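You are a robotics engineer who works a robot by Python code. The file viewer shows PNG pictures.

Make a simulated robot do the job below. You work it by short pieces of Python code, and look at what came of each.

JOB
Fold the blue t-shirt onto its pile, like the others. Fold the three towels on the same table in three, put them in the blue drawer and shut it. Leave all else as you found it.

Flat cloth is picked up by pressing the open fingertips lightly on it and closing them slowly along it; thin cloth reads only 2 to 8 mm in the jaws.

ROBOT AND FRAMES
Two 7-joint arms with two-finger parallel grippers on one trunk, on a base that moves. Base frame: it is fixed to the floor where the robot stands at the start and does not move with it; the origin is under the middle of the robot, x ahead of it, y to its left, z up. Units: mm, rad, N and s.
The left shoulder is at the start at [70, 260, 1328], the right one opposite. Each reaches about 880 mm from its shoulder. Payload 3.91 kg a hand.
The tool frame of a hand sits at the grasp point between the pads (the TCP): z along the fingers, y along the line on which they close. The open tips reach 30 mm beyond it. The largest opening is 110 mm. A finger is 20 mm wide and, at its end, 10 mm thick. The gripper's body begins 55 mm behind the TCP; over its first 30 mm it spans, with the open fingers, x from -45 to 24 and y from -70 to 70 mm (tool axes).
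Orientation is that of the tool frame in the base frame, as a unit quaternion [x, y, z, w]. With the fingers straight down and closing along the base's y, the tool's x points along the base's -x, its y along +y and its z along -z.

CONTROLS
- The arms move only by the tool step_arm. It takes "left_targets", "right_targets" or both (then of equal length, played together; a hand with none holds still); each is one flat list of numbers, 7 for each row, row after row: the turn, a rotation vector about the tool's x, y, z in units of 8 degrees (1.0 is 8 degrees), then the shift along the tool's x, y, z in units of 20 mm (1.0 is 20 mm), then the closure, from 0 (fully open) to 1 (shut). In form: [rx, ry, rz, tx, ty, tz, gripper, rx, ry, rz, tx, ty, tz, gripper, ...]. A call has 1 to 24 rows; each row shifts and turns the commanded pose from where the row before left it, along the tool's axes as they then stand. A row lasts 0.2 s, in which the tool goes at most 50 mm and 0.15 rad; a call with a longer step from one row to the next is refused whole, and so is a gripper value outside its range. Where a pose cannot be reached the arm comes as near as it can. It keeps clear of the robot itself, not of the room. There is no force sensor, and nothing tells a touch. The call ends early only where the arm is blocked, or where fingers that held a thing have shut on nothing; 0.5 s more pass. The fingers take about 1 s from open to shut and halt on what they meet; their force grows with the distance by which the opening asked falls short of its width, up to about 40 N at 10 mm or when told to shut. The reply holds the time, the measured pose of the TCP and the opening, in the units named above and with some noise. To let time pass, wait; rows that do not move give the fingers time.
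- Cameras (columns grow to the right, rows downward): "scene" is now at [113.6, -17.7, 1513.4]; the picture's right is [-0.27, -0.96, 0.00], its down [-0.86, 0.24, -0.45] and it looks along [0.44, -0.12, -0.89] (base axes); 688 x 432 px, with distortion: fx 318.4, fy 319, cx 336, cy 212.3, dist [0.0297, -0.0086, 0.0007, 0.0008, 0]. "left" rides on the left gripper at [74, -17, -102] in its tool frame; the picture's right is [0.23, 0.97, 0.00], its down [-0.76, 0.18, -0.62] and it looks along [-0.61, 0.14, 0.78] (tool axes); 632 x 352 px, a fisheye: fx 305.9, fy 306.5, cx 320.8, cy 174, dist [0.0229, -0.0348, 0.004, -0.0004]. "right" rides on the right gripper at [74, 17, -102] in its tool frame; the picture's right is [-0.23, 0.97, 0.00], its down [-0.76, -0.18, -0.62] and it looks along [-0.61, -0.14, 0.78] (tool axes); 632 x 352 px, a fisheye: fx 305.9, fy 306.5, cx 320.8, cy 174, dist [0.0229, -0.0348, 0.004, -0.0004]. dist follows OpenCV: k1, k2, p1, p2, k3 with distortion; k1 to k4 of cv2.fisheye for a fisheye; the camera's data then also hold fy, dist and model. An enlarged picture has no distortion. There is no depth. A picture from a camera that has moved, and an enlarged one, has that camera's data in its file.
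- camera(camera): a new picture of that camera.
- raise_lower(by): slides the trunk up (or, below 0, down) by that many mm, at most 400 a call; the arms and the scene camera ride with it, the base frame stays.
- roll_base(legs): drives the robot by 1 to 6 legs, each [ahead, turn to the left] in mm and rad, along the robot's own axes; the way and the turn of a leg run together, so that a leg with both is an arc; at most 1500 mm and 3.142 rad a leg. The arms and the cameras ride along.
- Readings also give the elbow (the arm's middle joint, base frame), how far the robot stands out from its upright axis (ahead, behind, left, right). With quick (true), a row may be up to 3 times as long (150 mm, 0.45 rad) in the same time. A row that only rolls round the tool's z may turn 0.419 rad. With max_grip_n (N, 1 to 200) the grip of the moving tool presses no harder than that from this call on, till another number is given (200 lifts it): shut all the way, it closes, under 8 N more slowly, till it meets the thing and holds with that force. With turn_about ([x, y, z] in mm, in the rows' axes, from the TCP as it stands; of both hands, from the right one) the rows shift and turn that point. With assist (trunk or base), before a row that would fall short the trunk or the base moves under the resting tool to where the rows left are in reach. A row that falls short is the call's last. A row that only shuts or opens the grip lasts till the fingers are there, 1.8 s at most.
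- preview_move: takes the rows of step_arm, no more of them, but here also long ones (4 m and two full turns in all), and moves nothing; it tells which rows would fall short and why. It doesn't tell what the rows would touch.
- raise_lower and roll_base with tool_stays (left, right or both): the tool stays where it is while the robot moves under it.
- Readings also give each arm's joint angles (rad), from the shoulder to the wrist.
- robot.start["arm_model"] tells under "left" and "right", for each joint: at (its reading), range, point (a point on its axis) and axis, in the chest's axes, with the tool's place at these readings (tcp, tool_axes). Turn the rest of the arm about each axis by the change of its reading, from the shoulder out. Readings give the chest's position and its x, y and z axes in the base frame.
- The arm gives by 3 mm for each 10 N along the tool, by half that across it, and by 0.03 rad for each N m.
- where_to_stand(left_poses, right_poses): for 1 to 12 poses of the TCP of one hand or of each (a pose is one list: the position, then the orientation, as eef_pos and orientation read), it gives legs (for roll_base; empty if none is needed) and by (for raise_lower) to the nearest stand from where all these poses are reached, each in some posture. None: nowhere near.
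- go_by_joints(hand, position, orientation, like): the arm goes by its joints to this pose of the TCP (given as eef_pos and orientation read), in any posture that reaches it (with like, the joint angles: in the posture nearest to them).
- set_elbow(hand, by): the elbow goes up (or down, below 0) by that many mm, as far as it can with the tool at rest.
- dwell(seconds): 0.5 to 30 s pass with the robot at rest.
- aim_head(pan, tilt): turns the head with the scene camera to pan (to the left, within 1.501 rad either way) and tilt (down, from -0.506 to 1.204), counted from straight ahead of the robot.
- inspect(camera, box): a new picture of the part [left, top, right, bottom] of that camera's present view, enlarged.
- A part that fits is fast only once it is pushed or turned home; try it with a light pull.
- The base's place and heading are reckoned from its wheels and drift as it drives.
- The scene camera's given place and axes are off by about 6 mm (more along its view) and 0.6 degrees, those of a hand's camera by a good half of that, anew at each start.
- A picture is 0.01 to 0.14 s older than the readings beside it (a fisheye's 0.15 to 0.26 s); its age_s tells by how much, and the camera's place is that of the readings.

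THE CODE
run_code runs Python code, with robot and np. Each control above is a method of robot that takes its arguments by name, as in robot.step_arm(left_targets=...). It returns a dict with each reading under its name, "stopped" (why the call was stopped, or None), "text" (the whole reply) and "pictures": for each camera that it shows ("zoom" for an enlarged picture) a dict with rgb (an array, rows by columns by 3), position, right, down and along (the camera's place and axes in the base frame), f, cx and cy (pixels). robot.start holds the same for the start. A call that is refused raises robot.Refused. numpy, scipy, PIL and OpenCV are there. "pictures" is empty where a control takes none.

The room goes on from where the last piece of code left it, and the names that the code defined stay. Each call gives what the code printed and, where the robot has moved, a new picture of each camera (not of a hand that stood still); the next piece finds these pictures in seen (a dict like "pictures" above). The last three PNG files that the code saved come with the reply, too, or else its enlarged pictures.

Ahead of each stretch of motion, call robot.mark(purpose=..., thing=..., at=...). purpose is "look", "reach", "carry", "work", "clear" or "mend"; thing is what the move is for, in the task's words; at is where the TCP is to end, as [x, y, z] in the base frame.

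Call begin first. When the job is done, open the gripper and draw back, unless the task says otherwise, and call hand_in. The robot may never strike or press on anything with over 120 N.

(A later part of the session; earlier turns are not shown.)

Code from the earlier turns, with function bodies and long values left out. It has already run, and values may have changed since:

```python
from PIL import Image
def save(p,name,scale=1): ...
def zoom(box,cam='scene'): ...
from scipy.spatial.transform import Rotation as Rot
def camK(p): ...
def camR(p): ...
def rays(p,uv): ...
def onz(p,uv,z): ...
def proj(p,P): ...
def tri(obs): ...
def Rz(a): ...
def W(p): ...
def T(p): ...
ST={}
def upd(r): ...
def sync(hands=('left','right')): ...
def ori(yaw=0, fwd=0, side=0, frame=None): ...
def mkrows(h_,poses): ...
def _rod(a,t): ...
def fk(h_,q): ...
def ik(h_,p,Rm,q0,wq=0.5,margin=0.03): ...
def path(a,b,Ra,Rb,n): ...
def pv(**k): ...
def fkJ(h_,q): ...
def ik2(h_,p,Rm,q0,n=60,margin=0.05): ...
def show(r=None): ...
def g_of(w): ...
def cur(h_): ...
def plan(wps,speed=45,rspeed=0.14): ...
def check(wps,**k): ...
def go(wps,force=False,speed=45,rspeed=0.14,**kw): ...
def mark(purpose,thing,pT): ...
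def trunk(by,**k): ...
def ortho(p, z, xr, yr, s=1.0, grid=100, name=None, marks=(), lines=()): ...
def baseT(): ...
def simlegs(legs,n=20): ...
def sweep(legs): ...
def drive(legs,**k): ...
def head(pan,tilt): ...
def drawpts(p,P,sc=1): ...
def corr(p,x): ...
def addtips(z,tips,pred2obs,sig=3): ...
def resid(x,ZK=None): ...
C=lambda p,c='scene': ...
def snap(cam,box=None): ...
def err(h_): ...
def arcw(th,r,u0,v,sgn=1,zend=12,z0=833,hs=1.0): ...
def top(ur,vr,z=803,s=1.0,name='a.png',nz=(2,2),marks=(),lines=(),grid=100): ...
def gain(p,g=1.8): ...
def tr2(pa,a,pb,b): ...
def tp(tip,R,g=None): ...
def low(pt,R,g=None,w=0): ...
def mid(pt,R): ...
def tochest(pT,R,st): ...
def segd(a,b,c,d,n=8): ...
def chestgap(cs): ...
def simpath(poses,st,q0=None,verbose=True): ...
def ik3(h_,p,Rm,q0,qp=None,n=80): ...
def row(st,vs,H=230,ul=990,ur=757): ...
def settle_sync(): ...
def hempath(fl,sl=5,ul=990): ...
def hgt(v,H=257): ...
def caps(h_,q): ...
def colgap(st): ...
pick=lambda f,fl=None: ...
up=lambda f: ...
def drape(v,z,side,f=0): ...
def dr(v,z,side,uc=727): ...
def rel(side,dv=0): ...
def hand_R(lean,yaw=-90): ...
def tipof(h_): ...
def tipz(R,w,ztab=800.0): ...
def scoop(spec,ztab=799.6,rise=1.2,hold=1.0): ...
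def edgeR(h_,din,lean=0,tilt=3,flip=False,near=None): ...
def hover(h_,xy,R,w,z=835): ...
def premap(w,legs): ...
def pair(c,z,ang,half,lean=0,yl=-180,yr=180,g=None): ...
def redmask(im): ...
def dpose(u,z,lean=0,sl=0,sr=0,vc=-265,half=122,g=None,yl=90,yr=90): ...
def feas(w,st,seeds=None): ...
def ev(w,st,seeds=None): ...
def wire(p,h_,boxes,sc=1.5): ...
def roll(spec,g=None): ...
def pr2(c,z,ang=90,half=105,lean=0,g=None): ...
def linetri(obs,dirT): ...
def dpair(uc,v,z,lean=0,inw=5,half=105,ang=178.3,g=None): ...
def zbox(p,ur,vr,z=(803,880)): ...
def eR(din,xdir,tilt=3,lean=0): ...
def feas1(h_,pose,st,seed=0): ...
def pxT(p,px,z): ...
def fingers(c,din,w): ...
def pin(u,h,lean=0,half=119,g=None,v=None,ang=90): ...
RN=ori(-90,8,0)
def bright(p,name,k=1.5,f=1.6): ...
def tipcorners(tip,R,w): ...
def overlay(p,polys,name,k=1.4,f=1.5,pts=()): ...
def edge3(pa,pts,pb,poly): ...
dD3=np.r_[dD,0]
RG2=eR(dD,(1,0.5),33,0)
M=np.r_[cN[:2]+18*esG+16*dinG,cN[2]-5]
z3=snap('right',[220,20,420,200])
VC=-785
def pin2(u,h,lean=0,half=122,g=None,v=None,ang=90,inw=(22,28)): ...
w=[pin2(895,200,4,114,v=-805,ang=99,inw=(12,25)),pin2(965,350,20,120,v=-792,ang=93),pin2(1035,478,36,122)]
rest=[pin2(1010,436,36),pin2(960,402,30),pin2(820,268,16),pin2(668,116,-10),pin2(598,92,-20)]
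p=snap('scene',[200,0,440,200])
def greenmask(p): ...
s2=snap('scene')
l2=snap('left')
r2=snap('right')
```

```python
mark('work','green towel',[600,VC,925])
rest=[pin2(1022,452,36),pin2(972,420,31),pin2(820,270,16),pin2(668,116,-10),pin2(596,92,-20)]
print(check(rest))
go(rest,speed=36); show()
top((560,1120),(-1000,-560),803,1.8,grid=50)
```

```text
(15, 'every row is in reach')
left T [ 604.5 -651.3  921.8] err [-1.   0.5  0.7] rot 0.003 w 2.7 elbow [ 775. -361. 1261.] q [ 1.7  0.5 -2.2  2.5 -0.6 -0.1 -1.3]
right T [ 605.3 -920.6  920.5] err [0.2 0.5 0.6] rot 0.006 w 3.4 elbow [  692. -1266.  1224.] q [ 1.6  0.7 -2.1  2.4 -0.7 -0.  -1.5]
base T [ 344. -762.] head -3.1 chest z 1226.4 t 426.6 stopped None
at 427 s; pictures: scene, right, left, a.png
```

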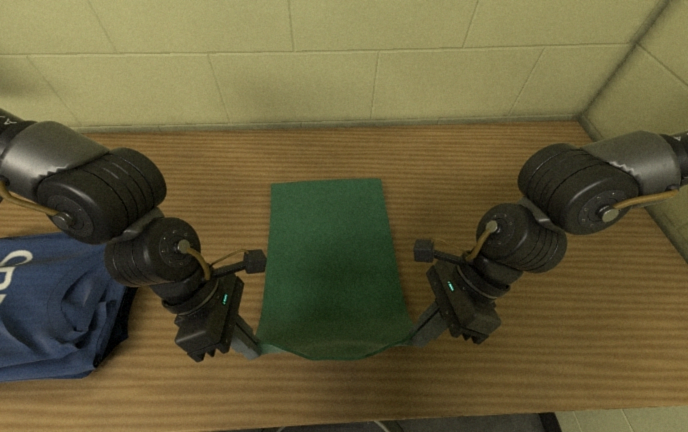

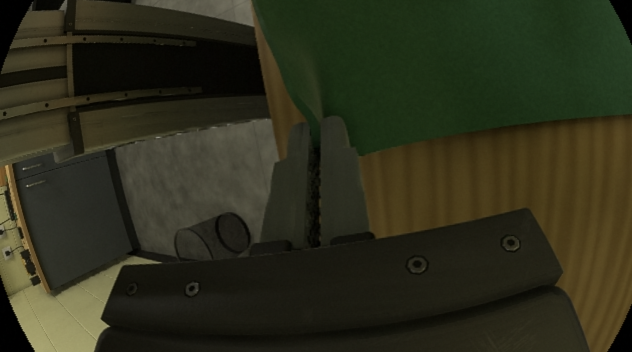

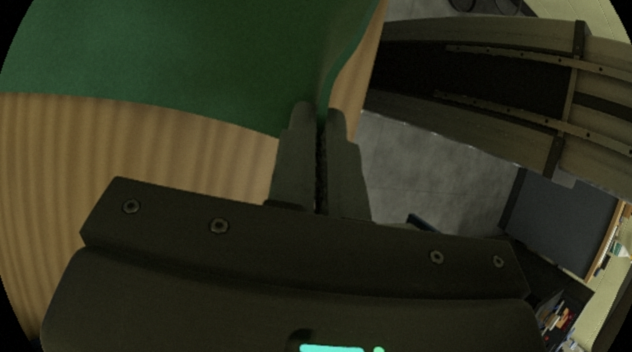

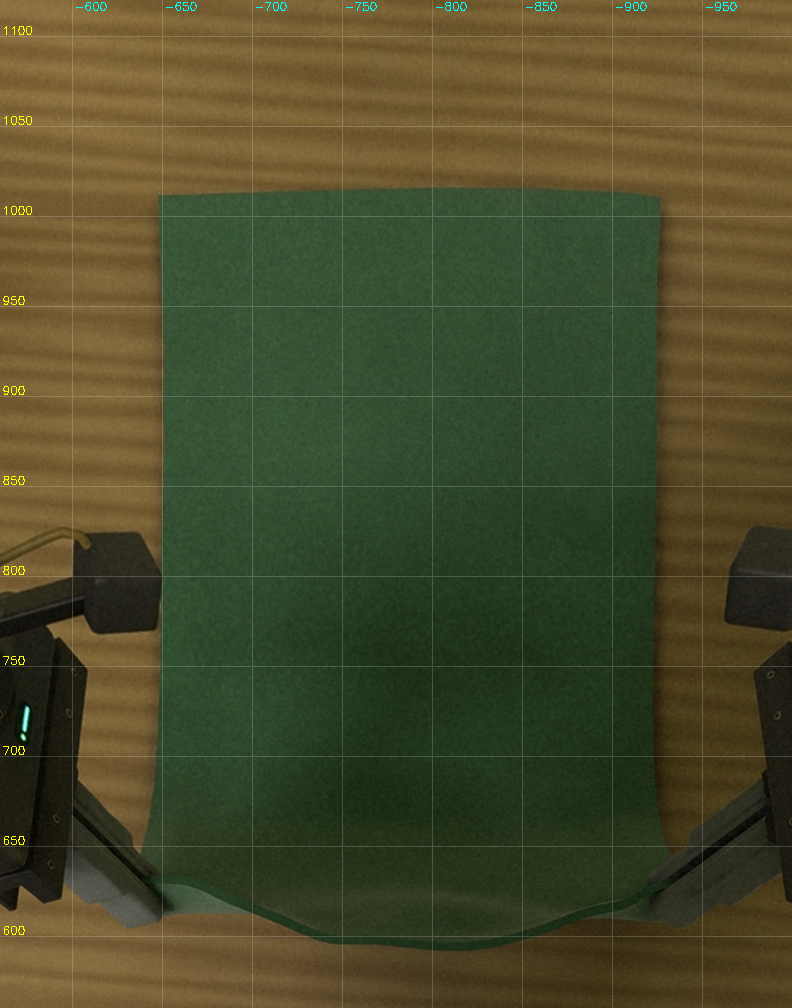

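```python
e=1013; VC=-787; ue=826
mark('work','green towel',[ue,VC,845])
w=[pin2(ue-122,108,-14,124),pin2(ue-58,72,-16,125),pin2(ue,17,-22,125)]
print(check(w))
go(w,speed=35); show()
top((640,1060),(-1000,-560),810,2.2,grid=50)
```

```text
(7, 'every row is in reach')
left T [ 837.  -649.9  845.4] err [ 0.6  0.8 -0.4] rot 0.004 w 2.7 elbow [ 791. -399. 1217.] q [ 1.6  0.4 -2.2  1.6 -0.7  0.5 -1.8]
right T [ 837.  -925.   844.6] err [1.1 1.1 0. ] rot 0.003 w 3.4 elbow [  747. -1174.  1195.] q [ 1.5  0.4 -2.1  1.4 -0.8  0.6 -2. ]
base T [ 344. -762.] head -3.1 chest z 1224.7 t 430.2 stopped None
at 430 s; pictures: scene, right, left, a.png
```

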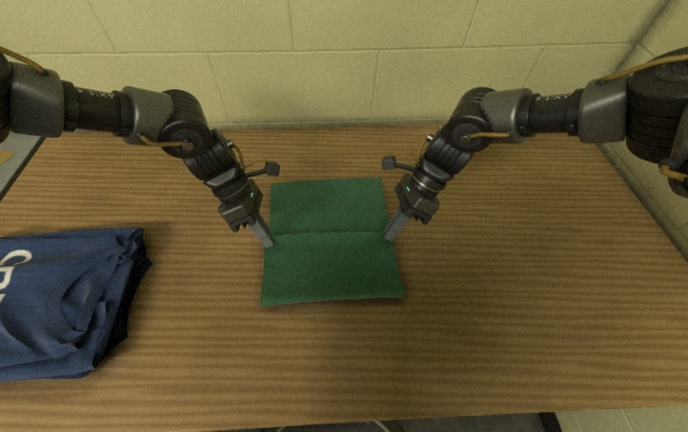

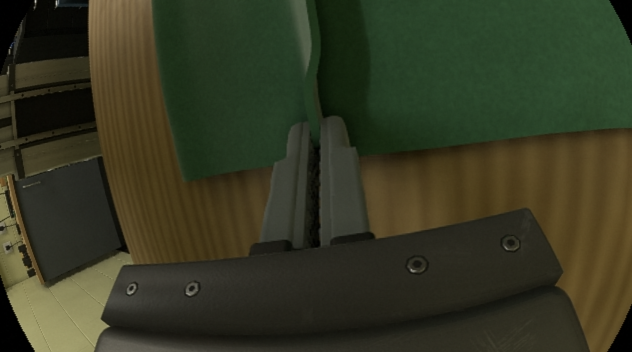

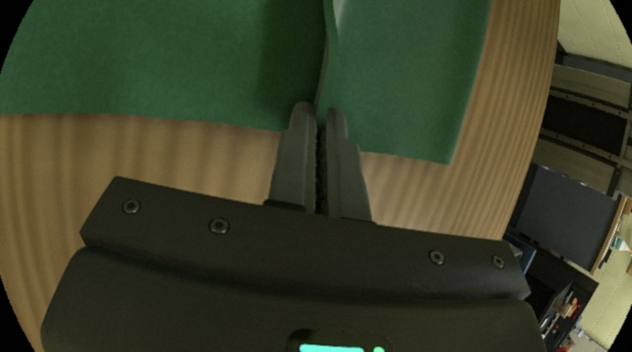

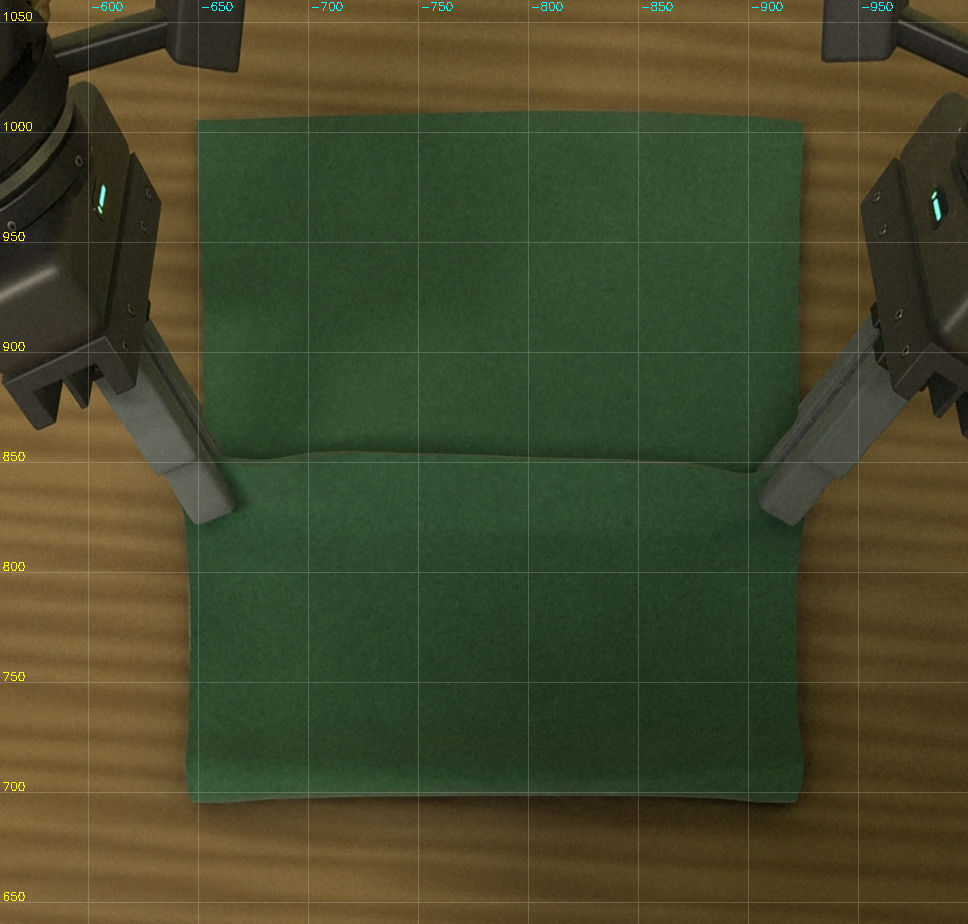

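```python
mark('reach','green towel, far corners',[993,-787,890])
w=[dict(**pin2(ue+16,18,-22,125,g=g_of(34)),n=2),pin2(ue+36,30,-18,125,inw=(19,24)),pin2(ue+76,64,-10,125,g=g_of(46),inw=(11,14)),pin(993,60,0,half=124,v=-787.5)]
print(check(w))
go(w,speed=35); show()
top((640,1060),(-1000,-560),808,2.2,grid=50)
pl=snap('left'); pr=snap('right')
a=ortho(pl,804,(950,1050),(-720,-610),s=5,grid=20,name='b.png',lines=fingers((993,-663.5),(-1,0),46))
a=ortho(pr,804,(950,1050),(-960,-850),s=5,grid=20,name='c.png',lines=fingers((993,-911.5),(-1,0),46))
```

```text
(8, 'every row is in reach')
left T [ 993.3 -662.5  892.7] err [ 0.3  1.  -0.3] rot 0.003 w 46.2 elbow [ 804. -534. 1245.] q [ 1.7  0.  -2.2  1.  -1.1  0.4 -2.1]
right T [ 993.6 -911.2  893.2] err [0.6 0.3 0.2] rot 0.004 w 46.2 elbow [  777. -1004.  1235.] q [ 1.6 -0.1 -2.3  0.8 -1.1  0.5 -2.2]
base T [ 344. -762.] head -3.1 chest z 1227.6 t 432.6 stopped None
at 433 s; pictures: scene, right, left, a.png, b.png, c.png
```

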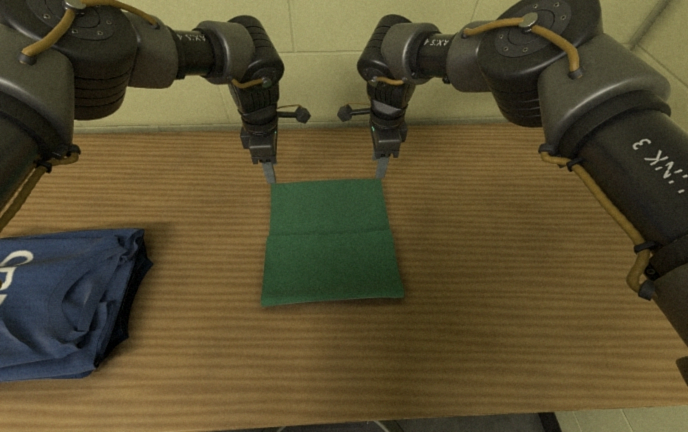

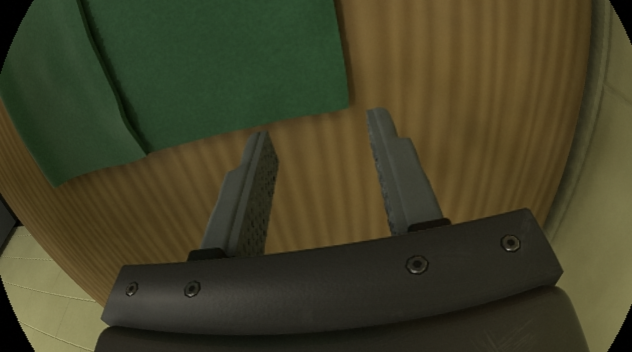

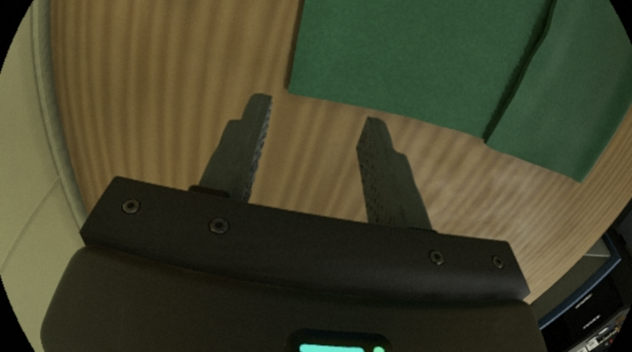

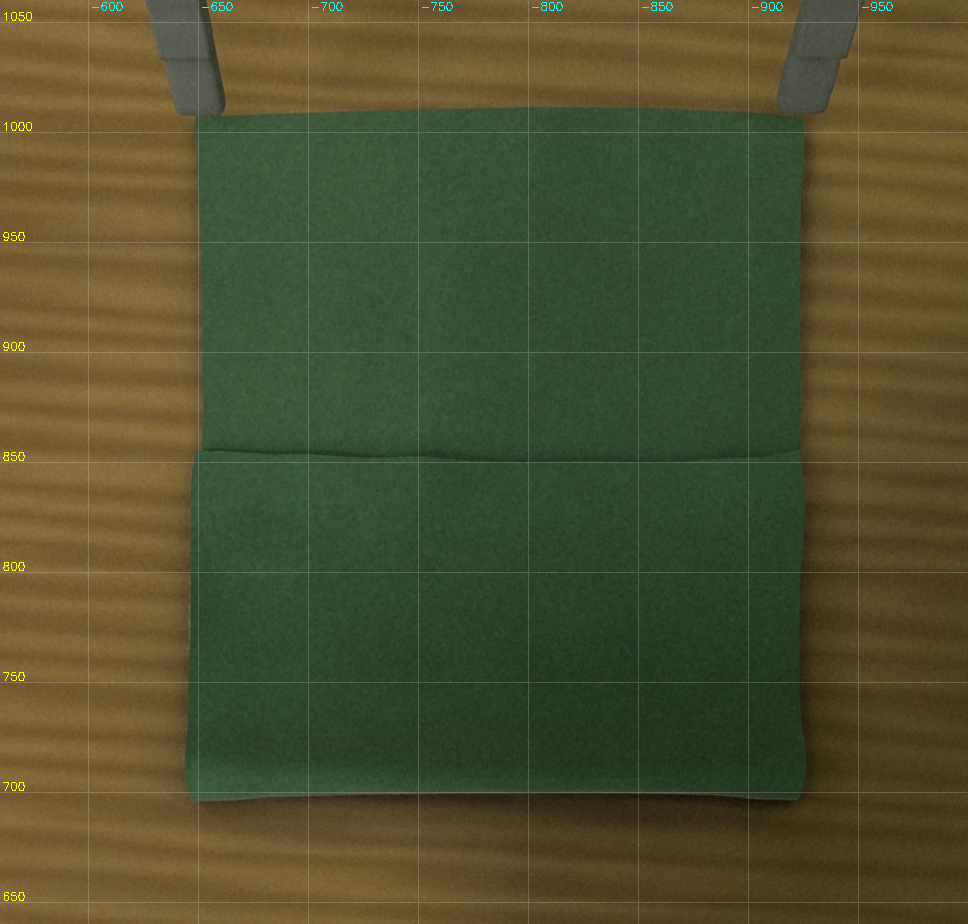

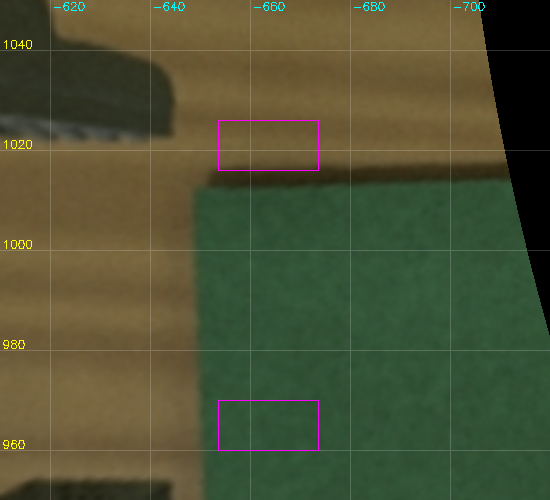

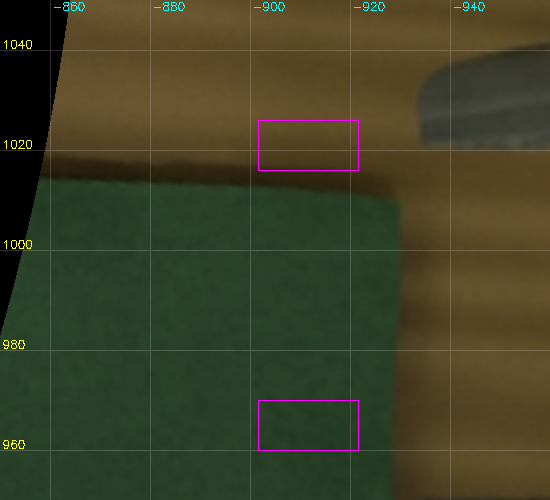

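```python
RL=eR((-1,0),(0,-1),2,0); RR=eR((-1,0),(0,1),2,0)
cl=(995,-664); cr=(994,-913)
mark('reach','green towel, far corners',[994,-788,832])
go([dict(left=tp([*cl,812],RL,g_of(46)),right=tp([*cr,812],RR,g_of(46)))])
scoop({'left':(cl,RL,46,(-1,0)),'right':(cr,RR,46,(-1,0))})
show()
assert min(ST['left_opening'] if 'left_opening' in ST else 5,5)>0
VC=-788.5; e=1013
mark('work','green towel',[744,VC,855])
go([pin(e-72,45,0,half=124.5)],speed=35); show()
```

```text
left T [ 976.9 -662.9  833.4] err [1.4 1.1 1.5] rot 0.005 w 6.8 elbow [ 804. -538. 1199.] q [ 1.5  0.  -2.2  0.9 -1.   0.4 -2.1]
right T [ 976.4 -912.5  833.1] err [1.9 0.5 1.2] rot 0.004 w 6.5 elbow [  775. -1000.  1185.] q [ 1.5 -0.1 -2.2  0.7 -1.1  0.4 -2.3]
base T [ 344. -762.] head -3.1 chest z 1228.4 t 435.7 stopped None
left T [ 940.6 -662.7  877.8] err [-0.4  1.3 -0.2] rot 0.004 w 6.1 elbow [ 805. -491. 1241.] q [ 1.6  0.2 -2.1  1.3 -1.1  0.2 -1.9]
right T [ 940.8 -912.2  877.4] err [-0.2  0.8 -0.6] rot 0.003 w 5.8 elbow [  776. -1061.  1230.] q [ 1.6  0.1 -2.   1.2 -1.1  0.2 -2.1]
base T [ 344. -762.] head -3.1 chest z 1228.4 t 437.1 stopped None
at 437 s; pictures: scene, right, left
```

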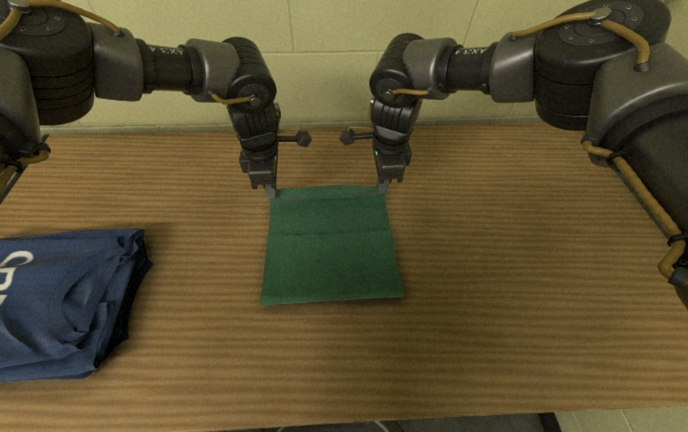

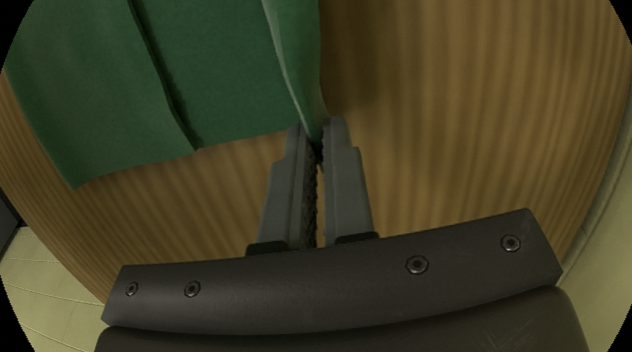

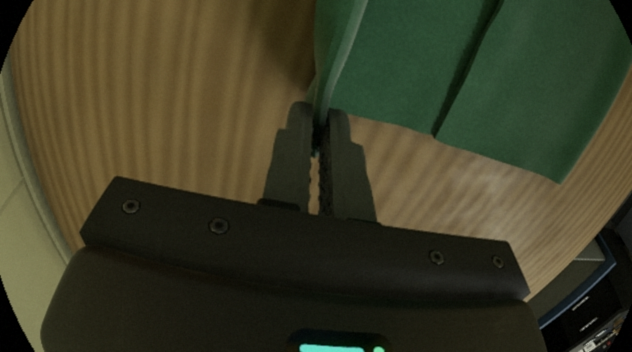

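```python
w=[pin(e-156,114,4,124.5),pin(e-218,76,10,124.5),pin(741,22,14,124.5)]
print(check(w))
go(w,speed=35); show()
top((640,960),(-1000,-560),812,2.2,grid=50)
```

```text
(7, 'every row is in reach')
left T [ 733.8 -662.7  854.5] err [0.  1.3 0.4] rot 0.004 w 4.1 elbow [ 806. -500. 1217.] q [ 1.6  0.1 -2.1  2.2 -1.3 -0.5 -1. ]
right T [ 734.5 -912.7  854.7] err [0.7 0.3 0.6] rot 0.004 w 5.8 elbow [  769. -1104.  1212.] q [ 1.6  0.2 -2.1  2.2 -1.2 -0.5 -1.2]
base T [ 344. -762.] head -3.1 chest z 1225.5 t 440.5 stopped None
at 441 s; pictures: scene, right, left, a.png
```

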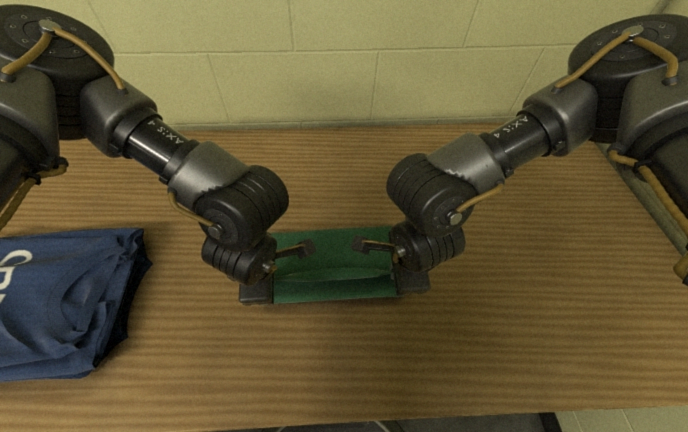

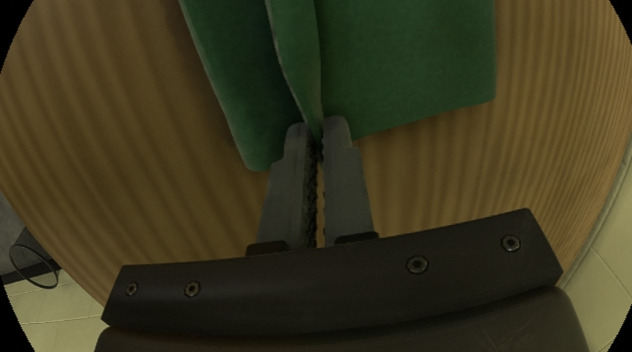

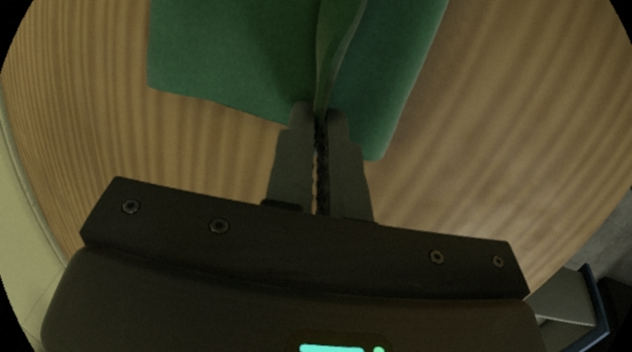

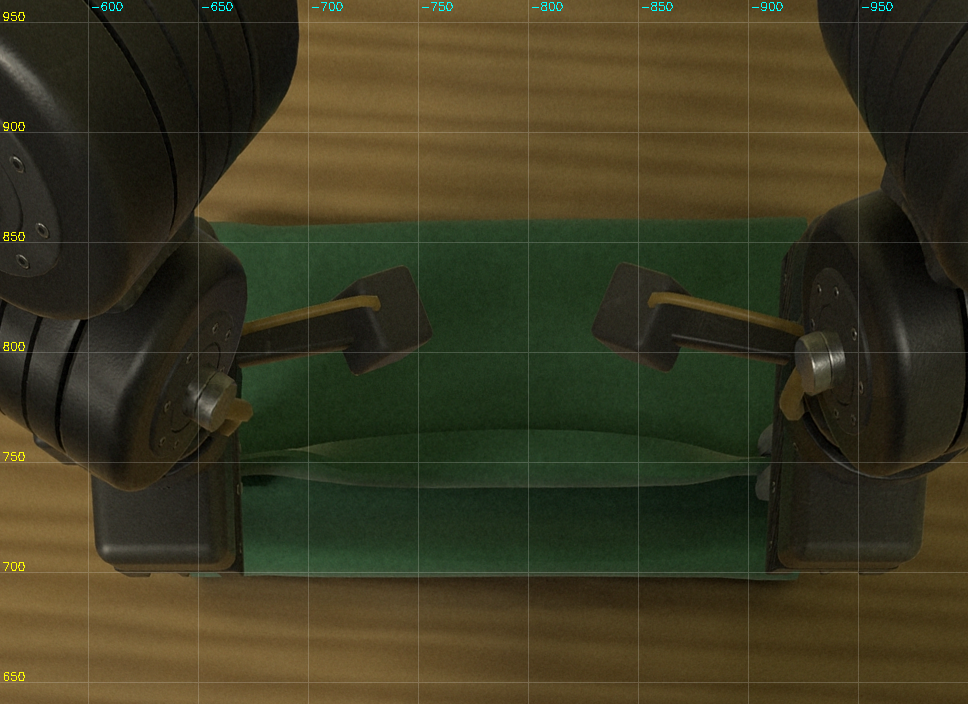

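```python
mark('clear','green towel',[685,VC,895])
w=[pin(735,22,14,124.5),dict(**pin(711,22,12,124.5,g=g_of(36)),n=2),pin(686,23,8,124.5),pin(684,62,0,124.5,g=g_of(46))]
go(w,speed=35)
cl=(719,-683); cr=(719,-893)
mark('reach','green towel, folded',[719,-788,835])
w=[dict(left=tp([696,-669,865],ori(150,2,0),g_of(56)),right=tp([696,-906,865],ori(-90,2,0),g_of(56))),
   dict(left=tp([708,-675,862],ori(210,5,0),g_of(56)),right=tp([708,-900,862],ori(-90,5,0),g_of(56))),
   dict(left=tp([*cl,852],RN,g_of(56)),right=tp([*cr,852],RN,g_of(56)))]
go(w,rspeed=0.145); show()
top((640,960),(-1000,-560),812,2.2,grid=50)
pl=snap('left'); pr=snap('right')
a=ortho(pl,812,(660,780),(-750,-620),s=4,grid=20,name='b.png',lines=fingers(cl,(1,0),56))
a=ortho(pr,812,(660,780),(-960,-830),s=4,grid=20,name='c.png',lines=fingers(cr,(1,0),56))
```

```text
left T [ 715.1 -682.   881.8] err [0.3 1.  0.1] rot 0.008 w 54.7 elbow [ 805. -514. 1246.] q [ 1.7  0.1 -2.   2.3 -1.2 -0.3  2.2]
right T [ 715.3 -892.4  881.8] err [0.5 0.6 0.1] rot 0.001 w 55.8 elbow [  773. -1085.  1240.] q [ 1.6  0.2 -2.   2.2 -1.2 -0.3 -1.2]
base T [ 344. -762.] head -3.1 chest z 1225.3 t 447.6 stopped None
at 448 s; pictures: scene, right, left, a.png, b.png, c.png
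```

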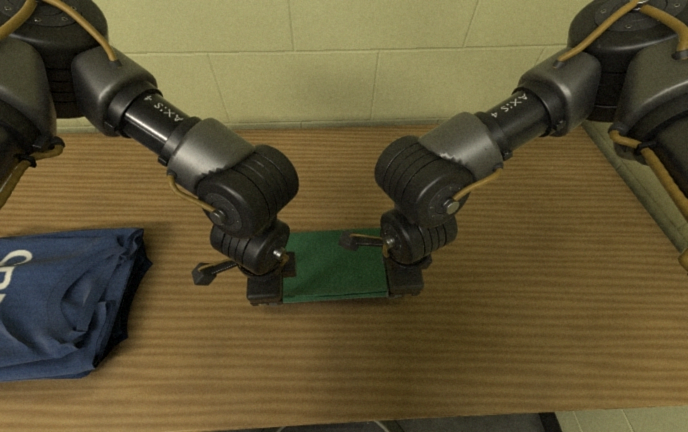

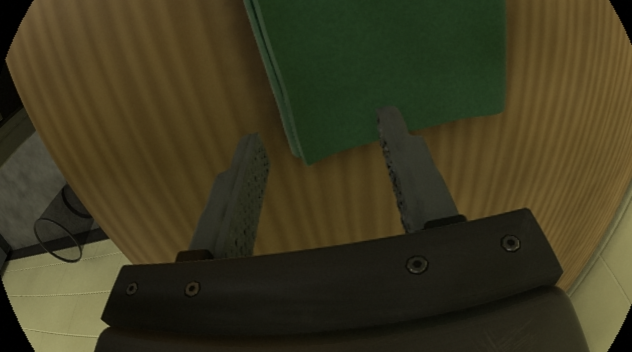

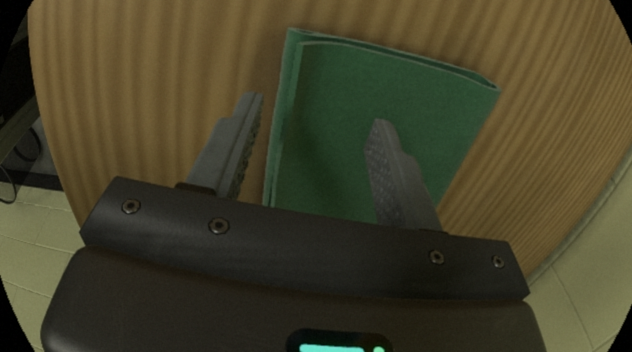

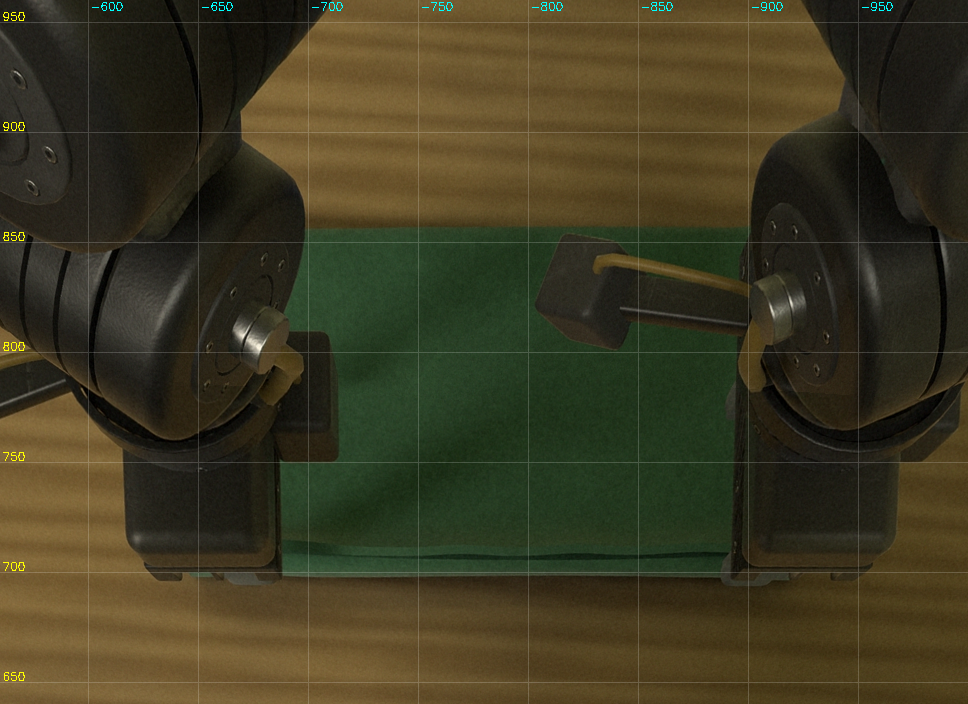

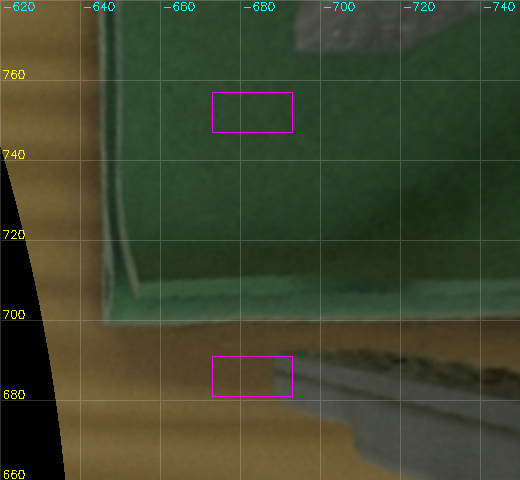

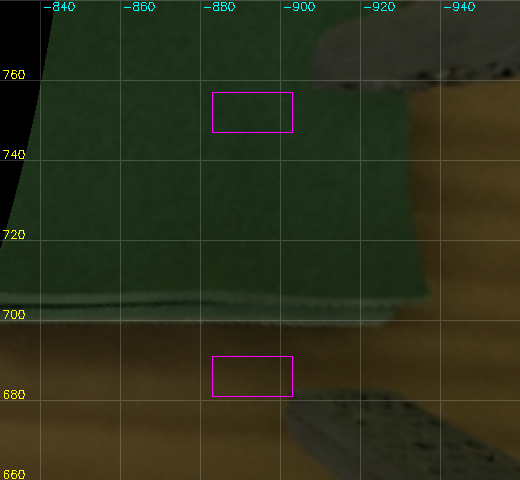

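```python
cl=(722,-682); cr=(722,-892)
go([dict(left=tp([*cl,825],RN,g_of(56)),right=tp([*cr,825],RN,g_of(56)))])
scoop({'left':(cl,RN,56,(1,0)),'right':(cr,RN,56,(1,0))},rise=3.5)
show()
mark('carry','green towel, folded',[855,-775,1070])
go([pr2((765,-787),835,lean=8)],speed=30); show()
```

```text
left T [ 741.4 -681.2  839.4] err [-1.9  0.8  1.6] rot 0.003 w 12.6 elbow [ 805. -498. 1210.] q [ 1.6  0.1 -2.1  2.1 -1.2 -0.4  2. ]
right T [ 742.7 -891.   838.5] err [-0.6  1.   0.7] rot 0.006 w 9.5 elbow [  771. -1094.  1202.] q [ 1.5  0.2 -2.1  2.1 -1.2 -0.4 -1.4]
base T [ 344. -762.] head -3.1 chest z 1228.3 t 451.0 stopped None
left T [ 759.8 -681.4  864.5] err [-1.1  0.6 -0.2] rot 0.001 w 11.2 elbow [ 805. -489. 1233.] q [ 1.6  0.2 -2.1  2.1 -1.2 -0.3  1.9]
right T [ 761.3 -891.8  865.2] err [0.4 0.2 0.5] rot 0.006 w 9.2 elbow [  771. -1100.  1225.] q [ 1.6  0.2 -2.   2.1 -1.2 -0.3 -1.4]
base T [ 344. -762.] head -3.1 chest z 1228.1 t 451.8 stopped None
at 452 s; pictures: scene, right, left
```

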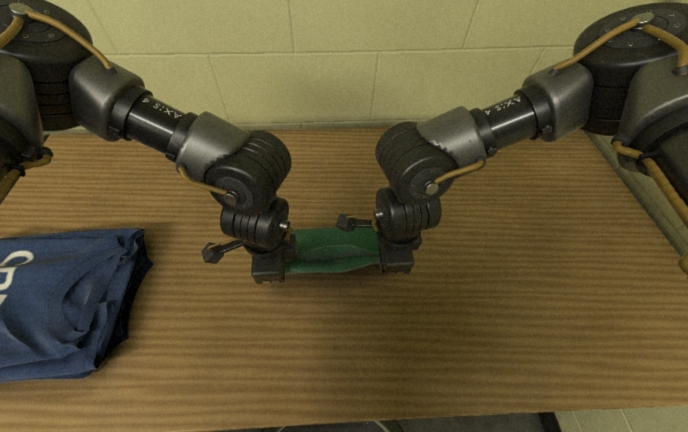

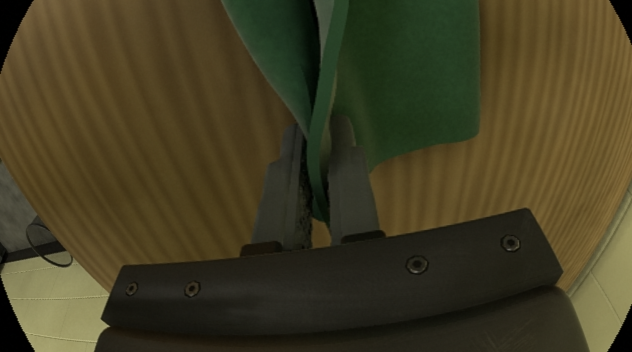

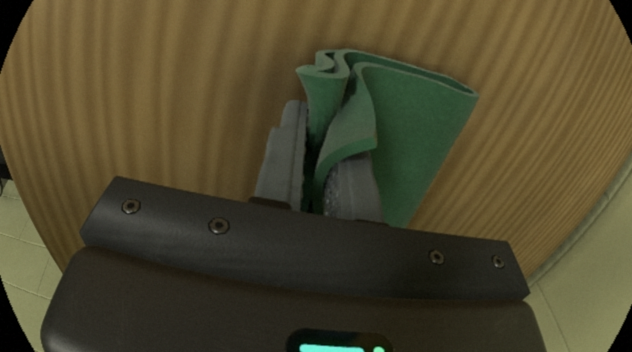

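```python
go([pr2((840,-782),940,lean=9),pr2((861,-775),1040,lean=10)],speed=35); show()
p=snap('left',[200,0,480,200]); bright(p,'a.png',1.5,1.1)
p=snap('scene',[210,110,430,230]); bright(p,'b.png',1.5,1.3)
```

```text
left T [ 855.4 -669.  1069.6] err [-0.4  1.   0.1] rot 0.002 w 11.2 elbow [ 760. -447. 1399.] q [ 2.1  0.3 -1.9  1.9 -1.2  0.2  1.7]
right T [ 856.7 -879.1 1069.8] err [0.9 0.9 0.3] rot 0.004 w 9.2 elbow [  735. -1098.  1388.] q [ 2.   0.2 -1.9  1.8 -1.2  0.2 -1.6]
base T [ 344. -762.] head -3.1 chest z 1228.0 t 453.7 stopped None
at 456 s; pictures: scene, right, left, a.png, b.png
```

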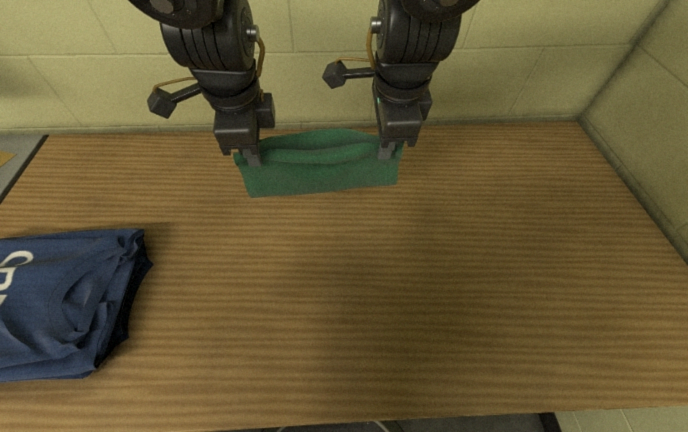

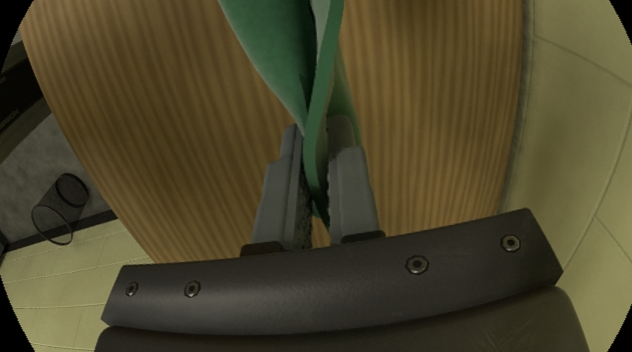

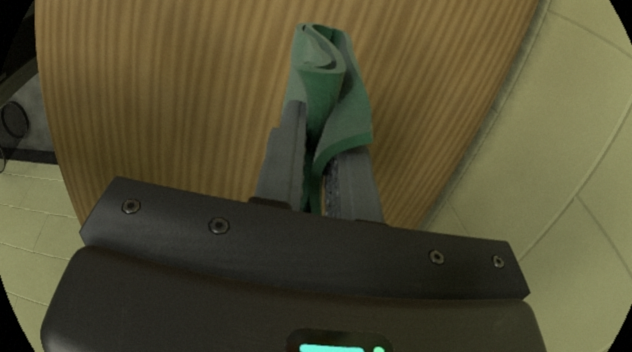

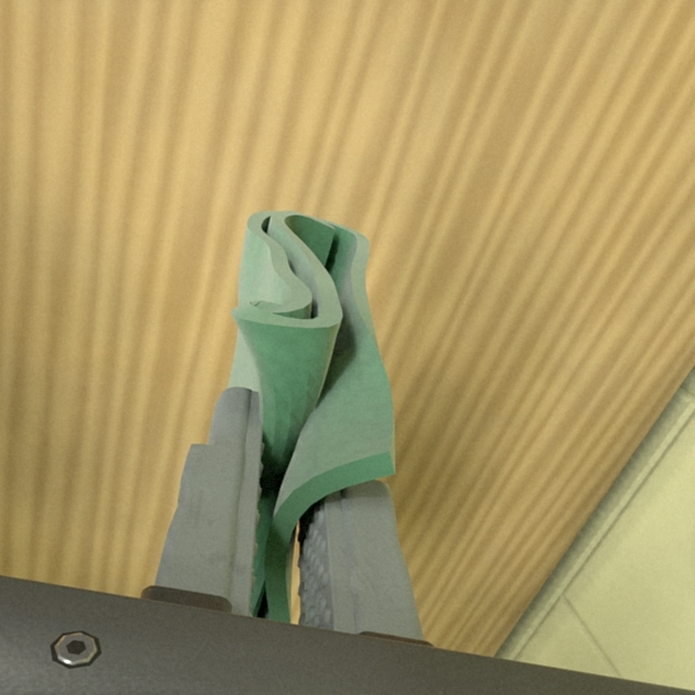

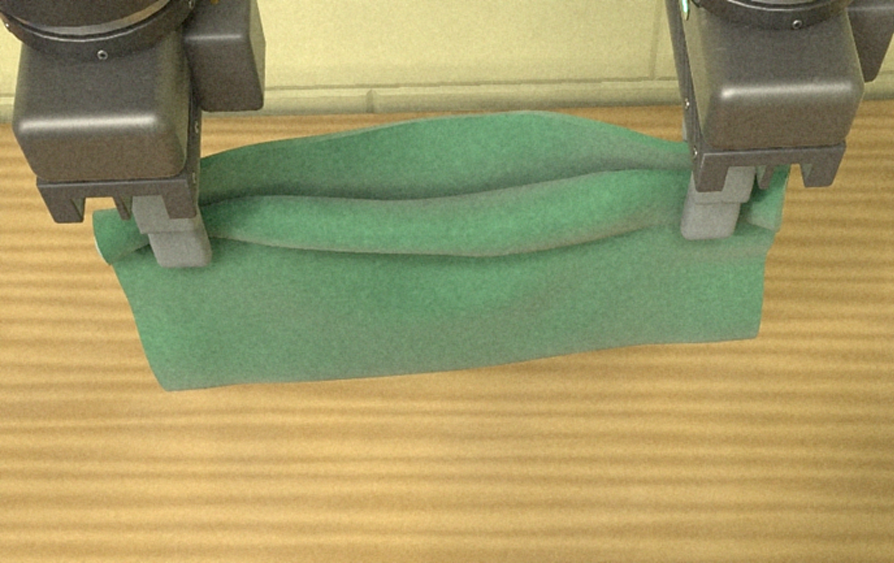

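```python
legs=[[0,np.radians(91.3)]]
mark('carry','green towel, folded',[355,-240,1070])
drive(legs); show()
top((100,620),(-560,0),652,2,grid=50)
ps=snap('scene')
ortho(ps,800.3,(440,600),(-600,-20),s=1.5,grid=50,name='b.png');
```

```text
left T [ 240.8 -250.9 1069. ] err [0. 0. 0.] rot 0.000 w 9.9 elbow [  20. -350. 1399.] q [ 2.1  0.3 -1.9  1.9 -1.2  0.2  1.7]
right T [ 450.9 -245.5 1069.2] err [0. 0. 0.] rot 0.000 w 8.8 elbow [ 673. -363. 1387.] q [ 2.   0.2 -1.9  1.8 -1.2  0.2 -1.6]
base T [ 345. -764.] head 87.9 chest z 1228.1 t 460.2 stopped None
at 461 s; pictures: scene, right, left, a.png, b.png
```

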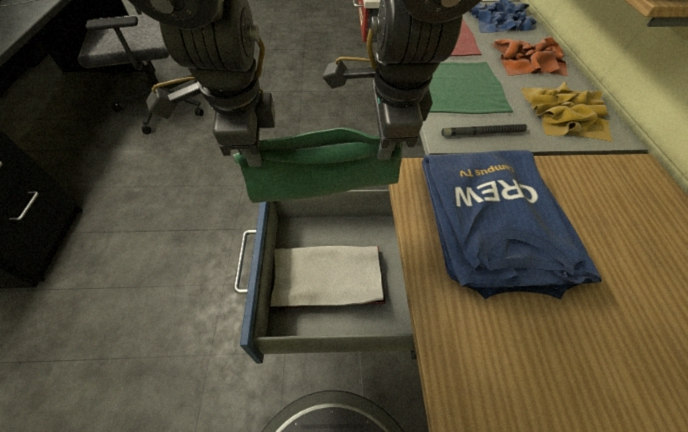

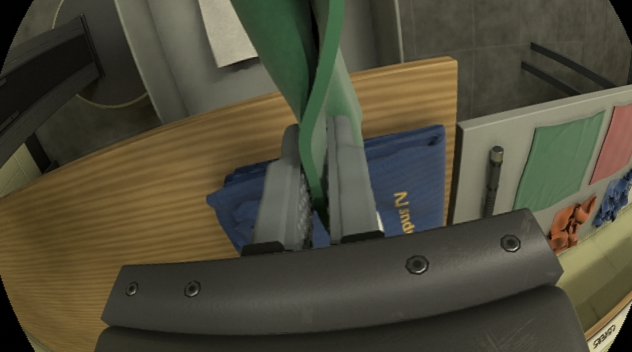

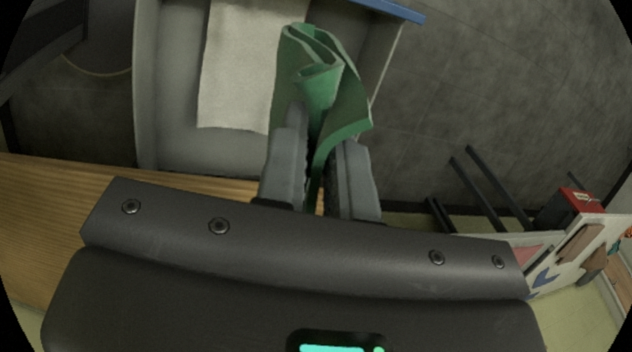

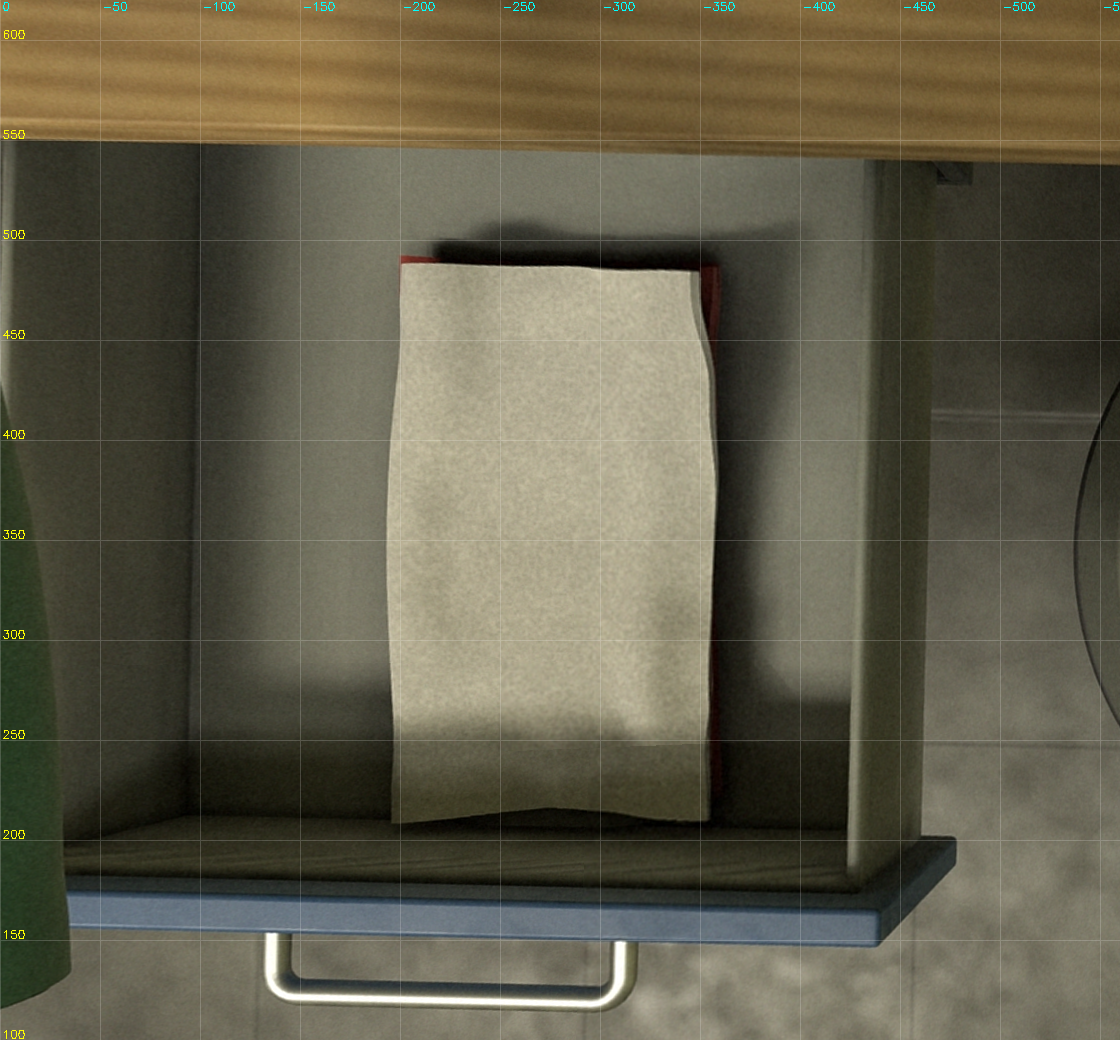

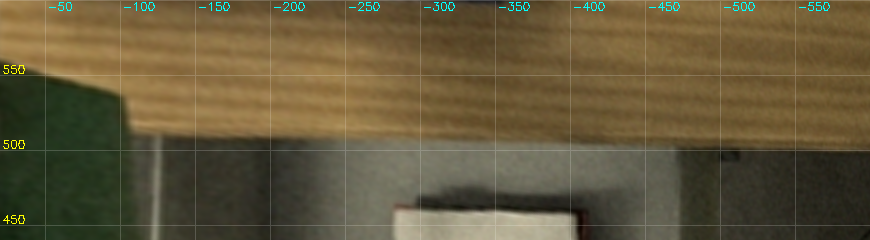

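```python
mark('carry','green towel, folded',[353,-305,705])
w=[dpair(354,-202,900,10,3),dpair(355,-202,780,12),dpair(355,-215,756,13),dpair(354,-256,722,15),dpair(353,-298,678,16)]
print(check(w))
go([w[0],w[1]]+[dict(**x,v=28) for x in w[2:]],speed=35); show()
top((170,540),(-420,-100),665,2.6,grid=50)
```

```text
(12, 'every row is in reach')
left T [ 250.5 -303.2  706.5] err [ 0.2  0.  -0.2] rot 0.004 w 9.9 elbow [  86. -323. 1106.] q [ 1.3  0.1 -2.2  1.6 -1.  -0.6  1.5]
right T [ 454.6 -310.   706.4] err [-0.6 -0.7 -0.3] rot 0.003 w 8.8 elbow [ 619. -343. 1104.] q [ 1.3  0.1 -2.2  1.6 -1.  -0.6 -1.6]
base T [ 345. -764.] head 87.9 chest z 1228.4 t 464.1 stopped None
at 465 s; pictures: scene, right, left, a.png
```

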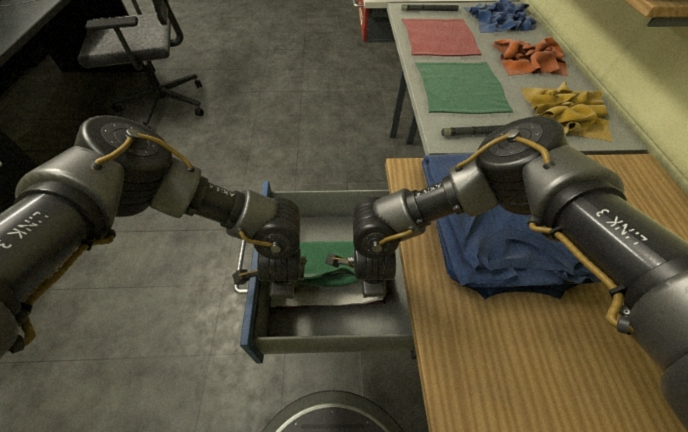

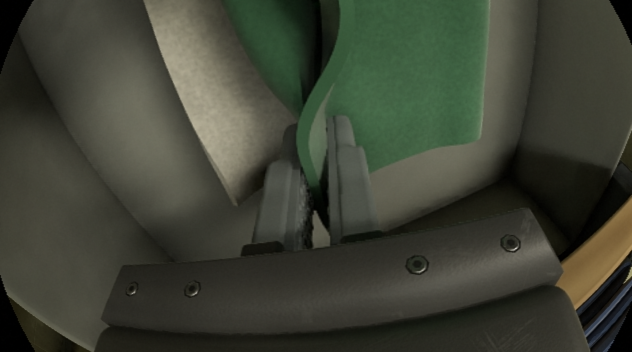

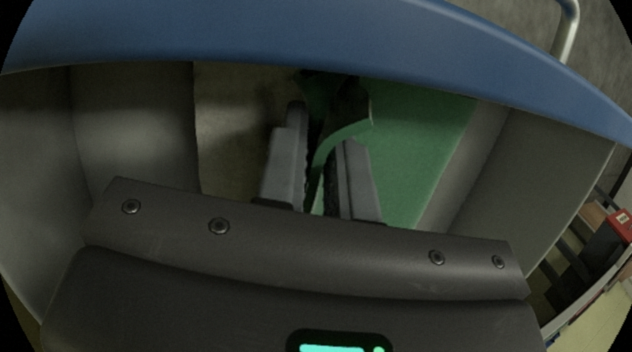

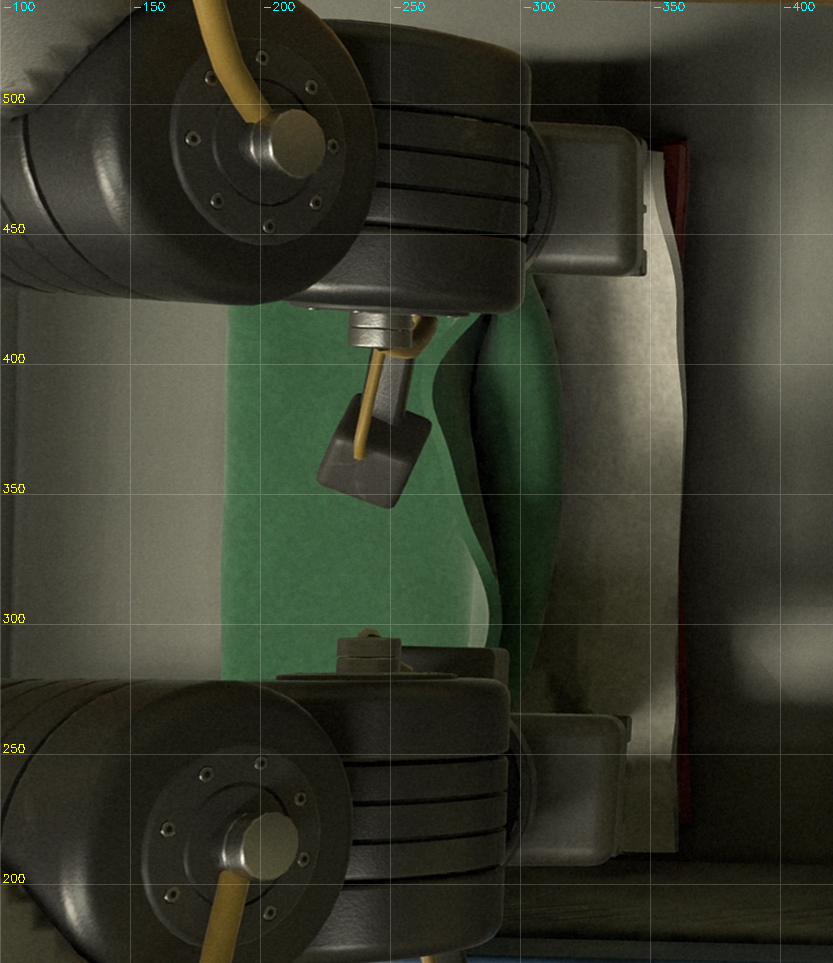

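```python
mark('clear','green towel, folded',[353,-335,930])
w=[dpair(353,-315,679,16),dict(**dpair(352,-336,678,15,g=g_of(38)),n=3),dpair(352,-356,686,12),dpair(352,-358,742,8),dpair(352,-330,900,5,2,115)]
print(check(w))
go([dict(**w[0],v=15)]+w[1:],speed=35); show()
top((170,540),(-420,-100),668,2.6,grid=50)
```

```text
(11, 'every row is in reach')
left T [ 238.4 -328.7  929.3] err [ 0.4  0.5 -0.6] rot 0.004 w 38.1 elbow [  36. -311. 1287.] q [ 1.8  0.2 -2.   2.1 -1.2 -0.1  1.8]
right T [ 465.6 -335.7  929.6] err [-0.2  0.3 -0.3] rot 0.005 w 37.7 elbow [ 670. -331. 1285.] q [ 1.8  0.2 -2.   2.1 -1.2 -0.1 -1.3]
base T [ 345. -764.] head 87.9 chest z 1228.2 t 468.2 stopped None
at 468 s; pictures: scene, right, left, a.png
```

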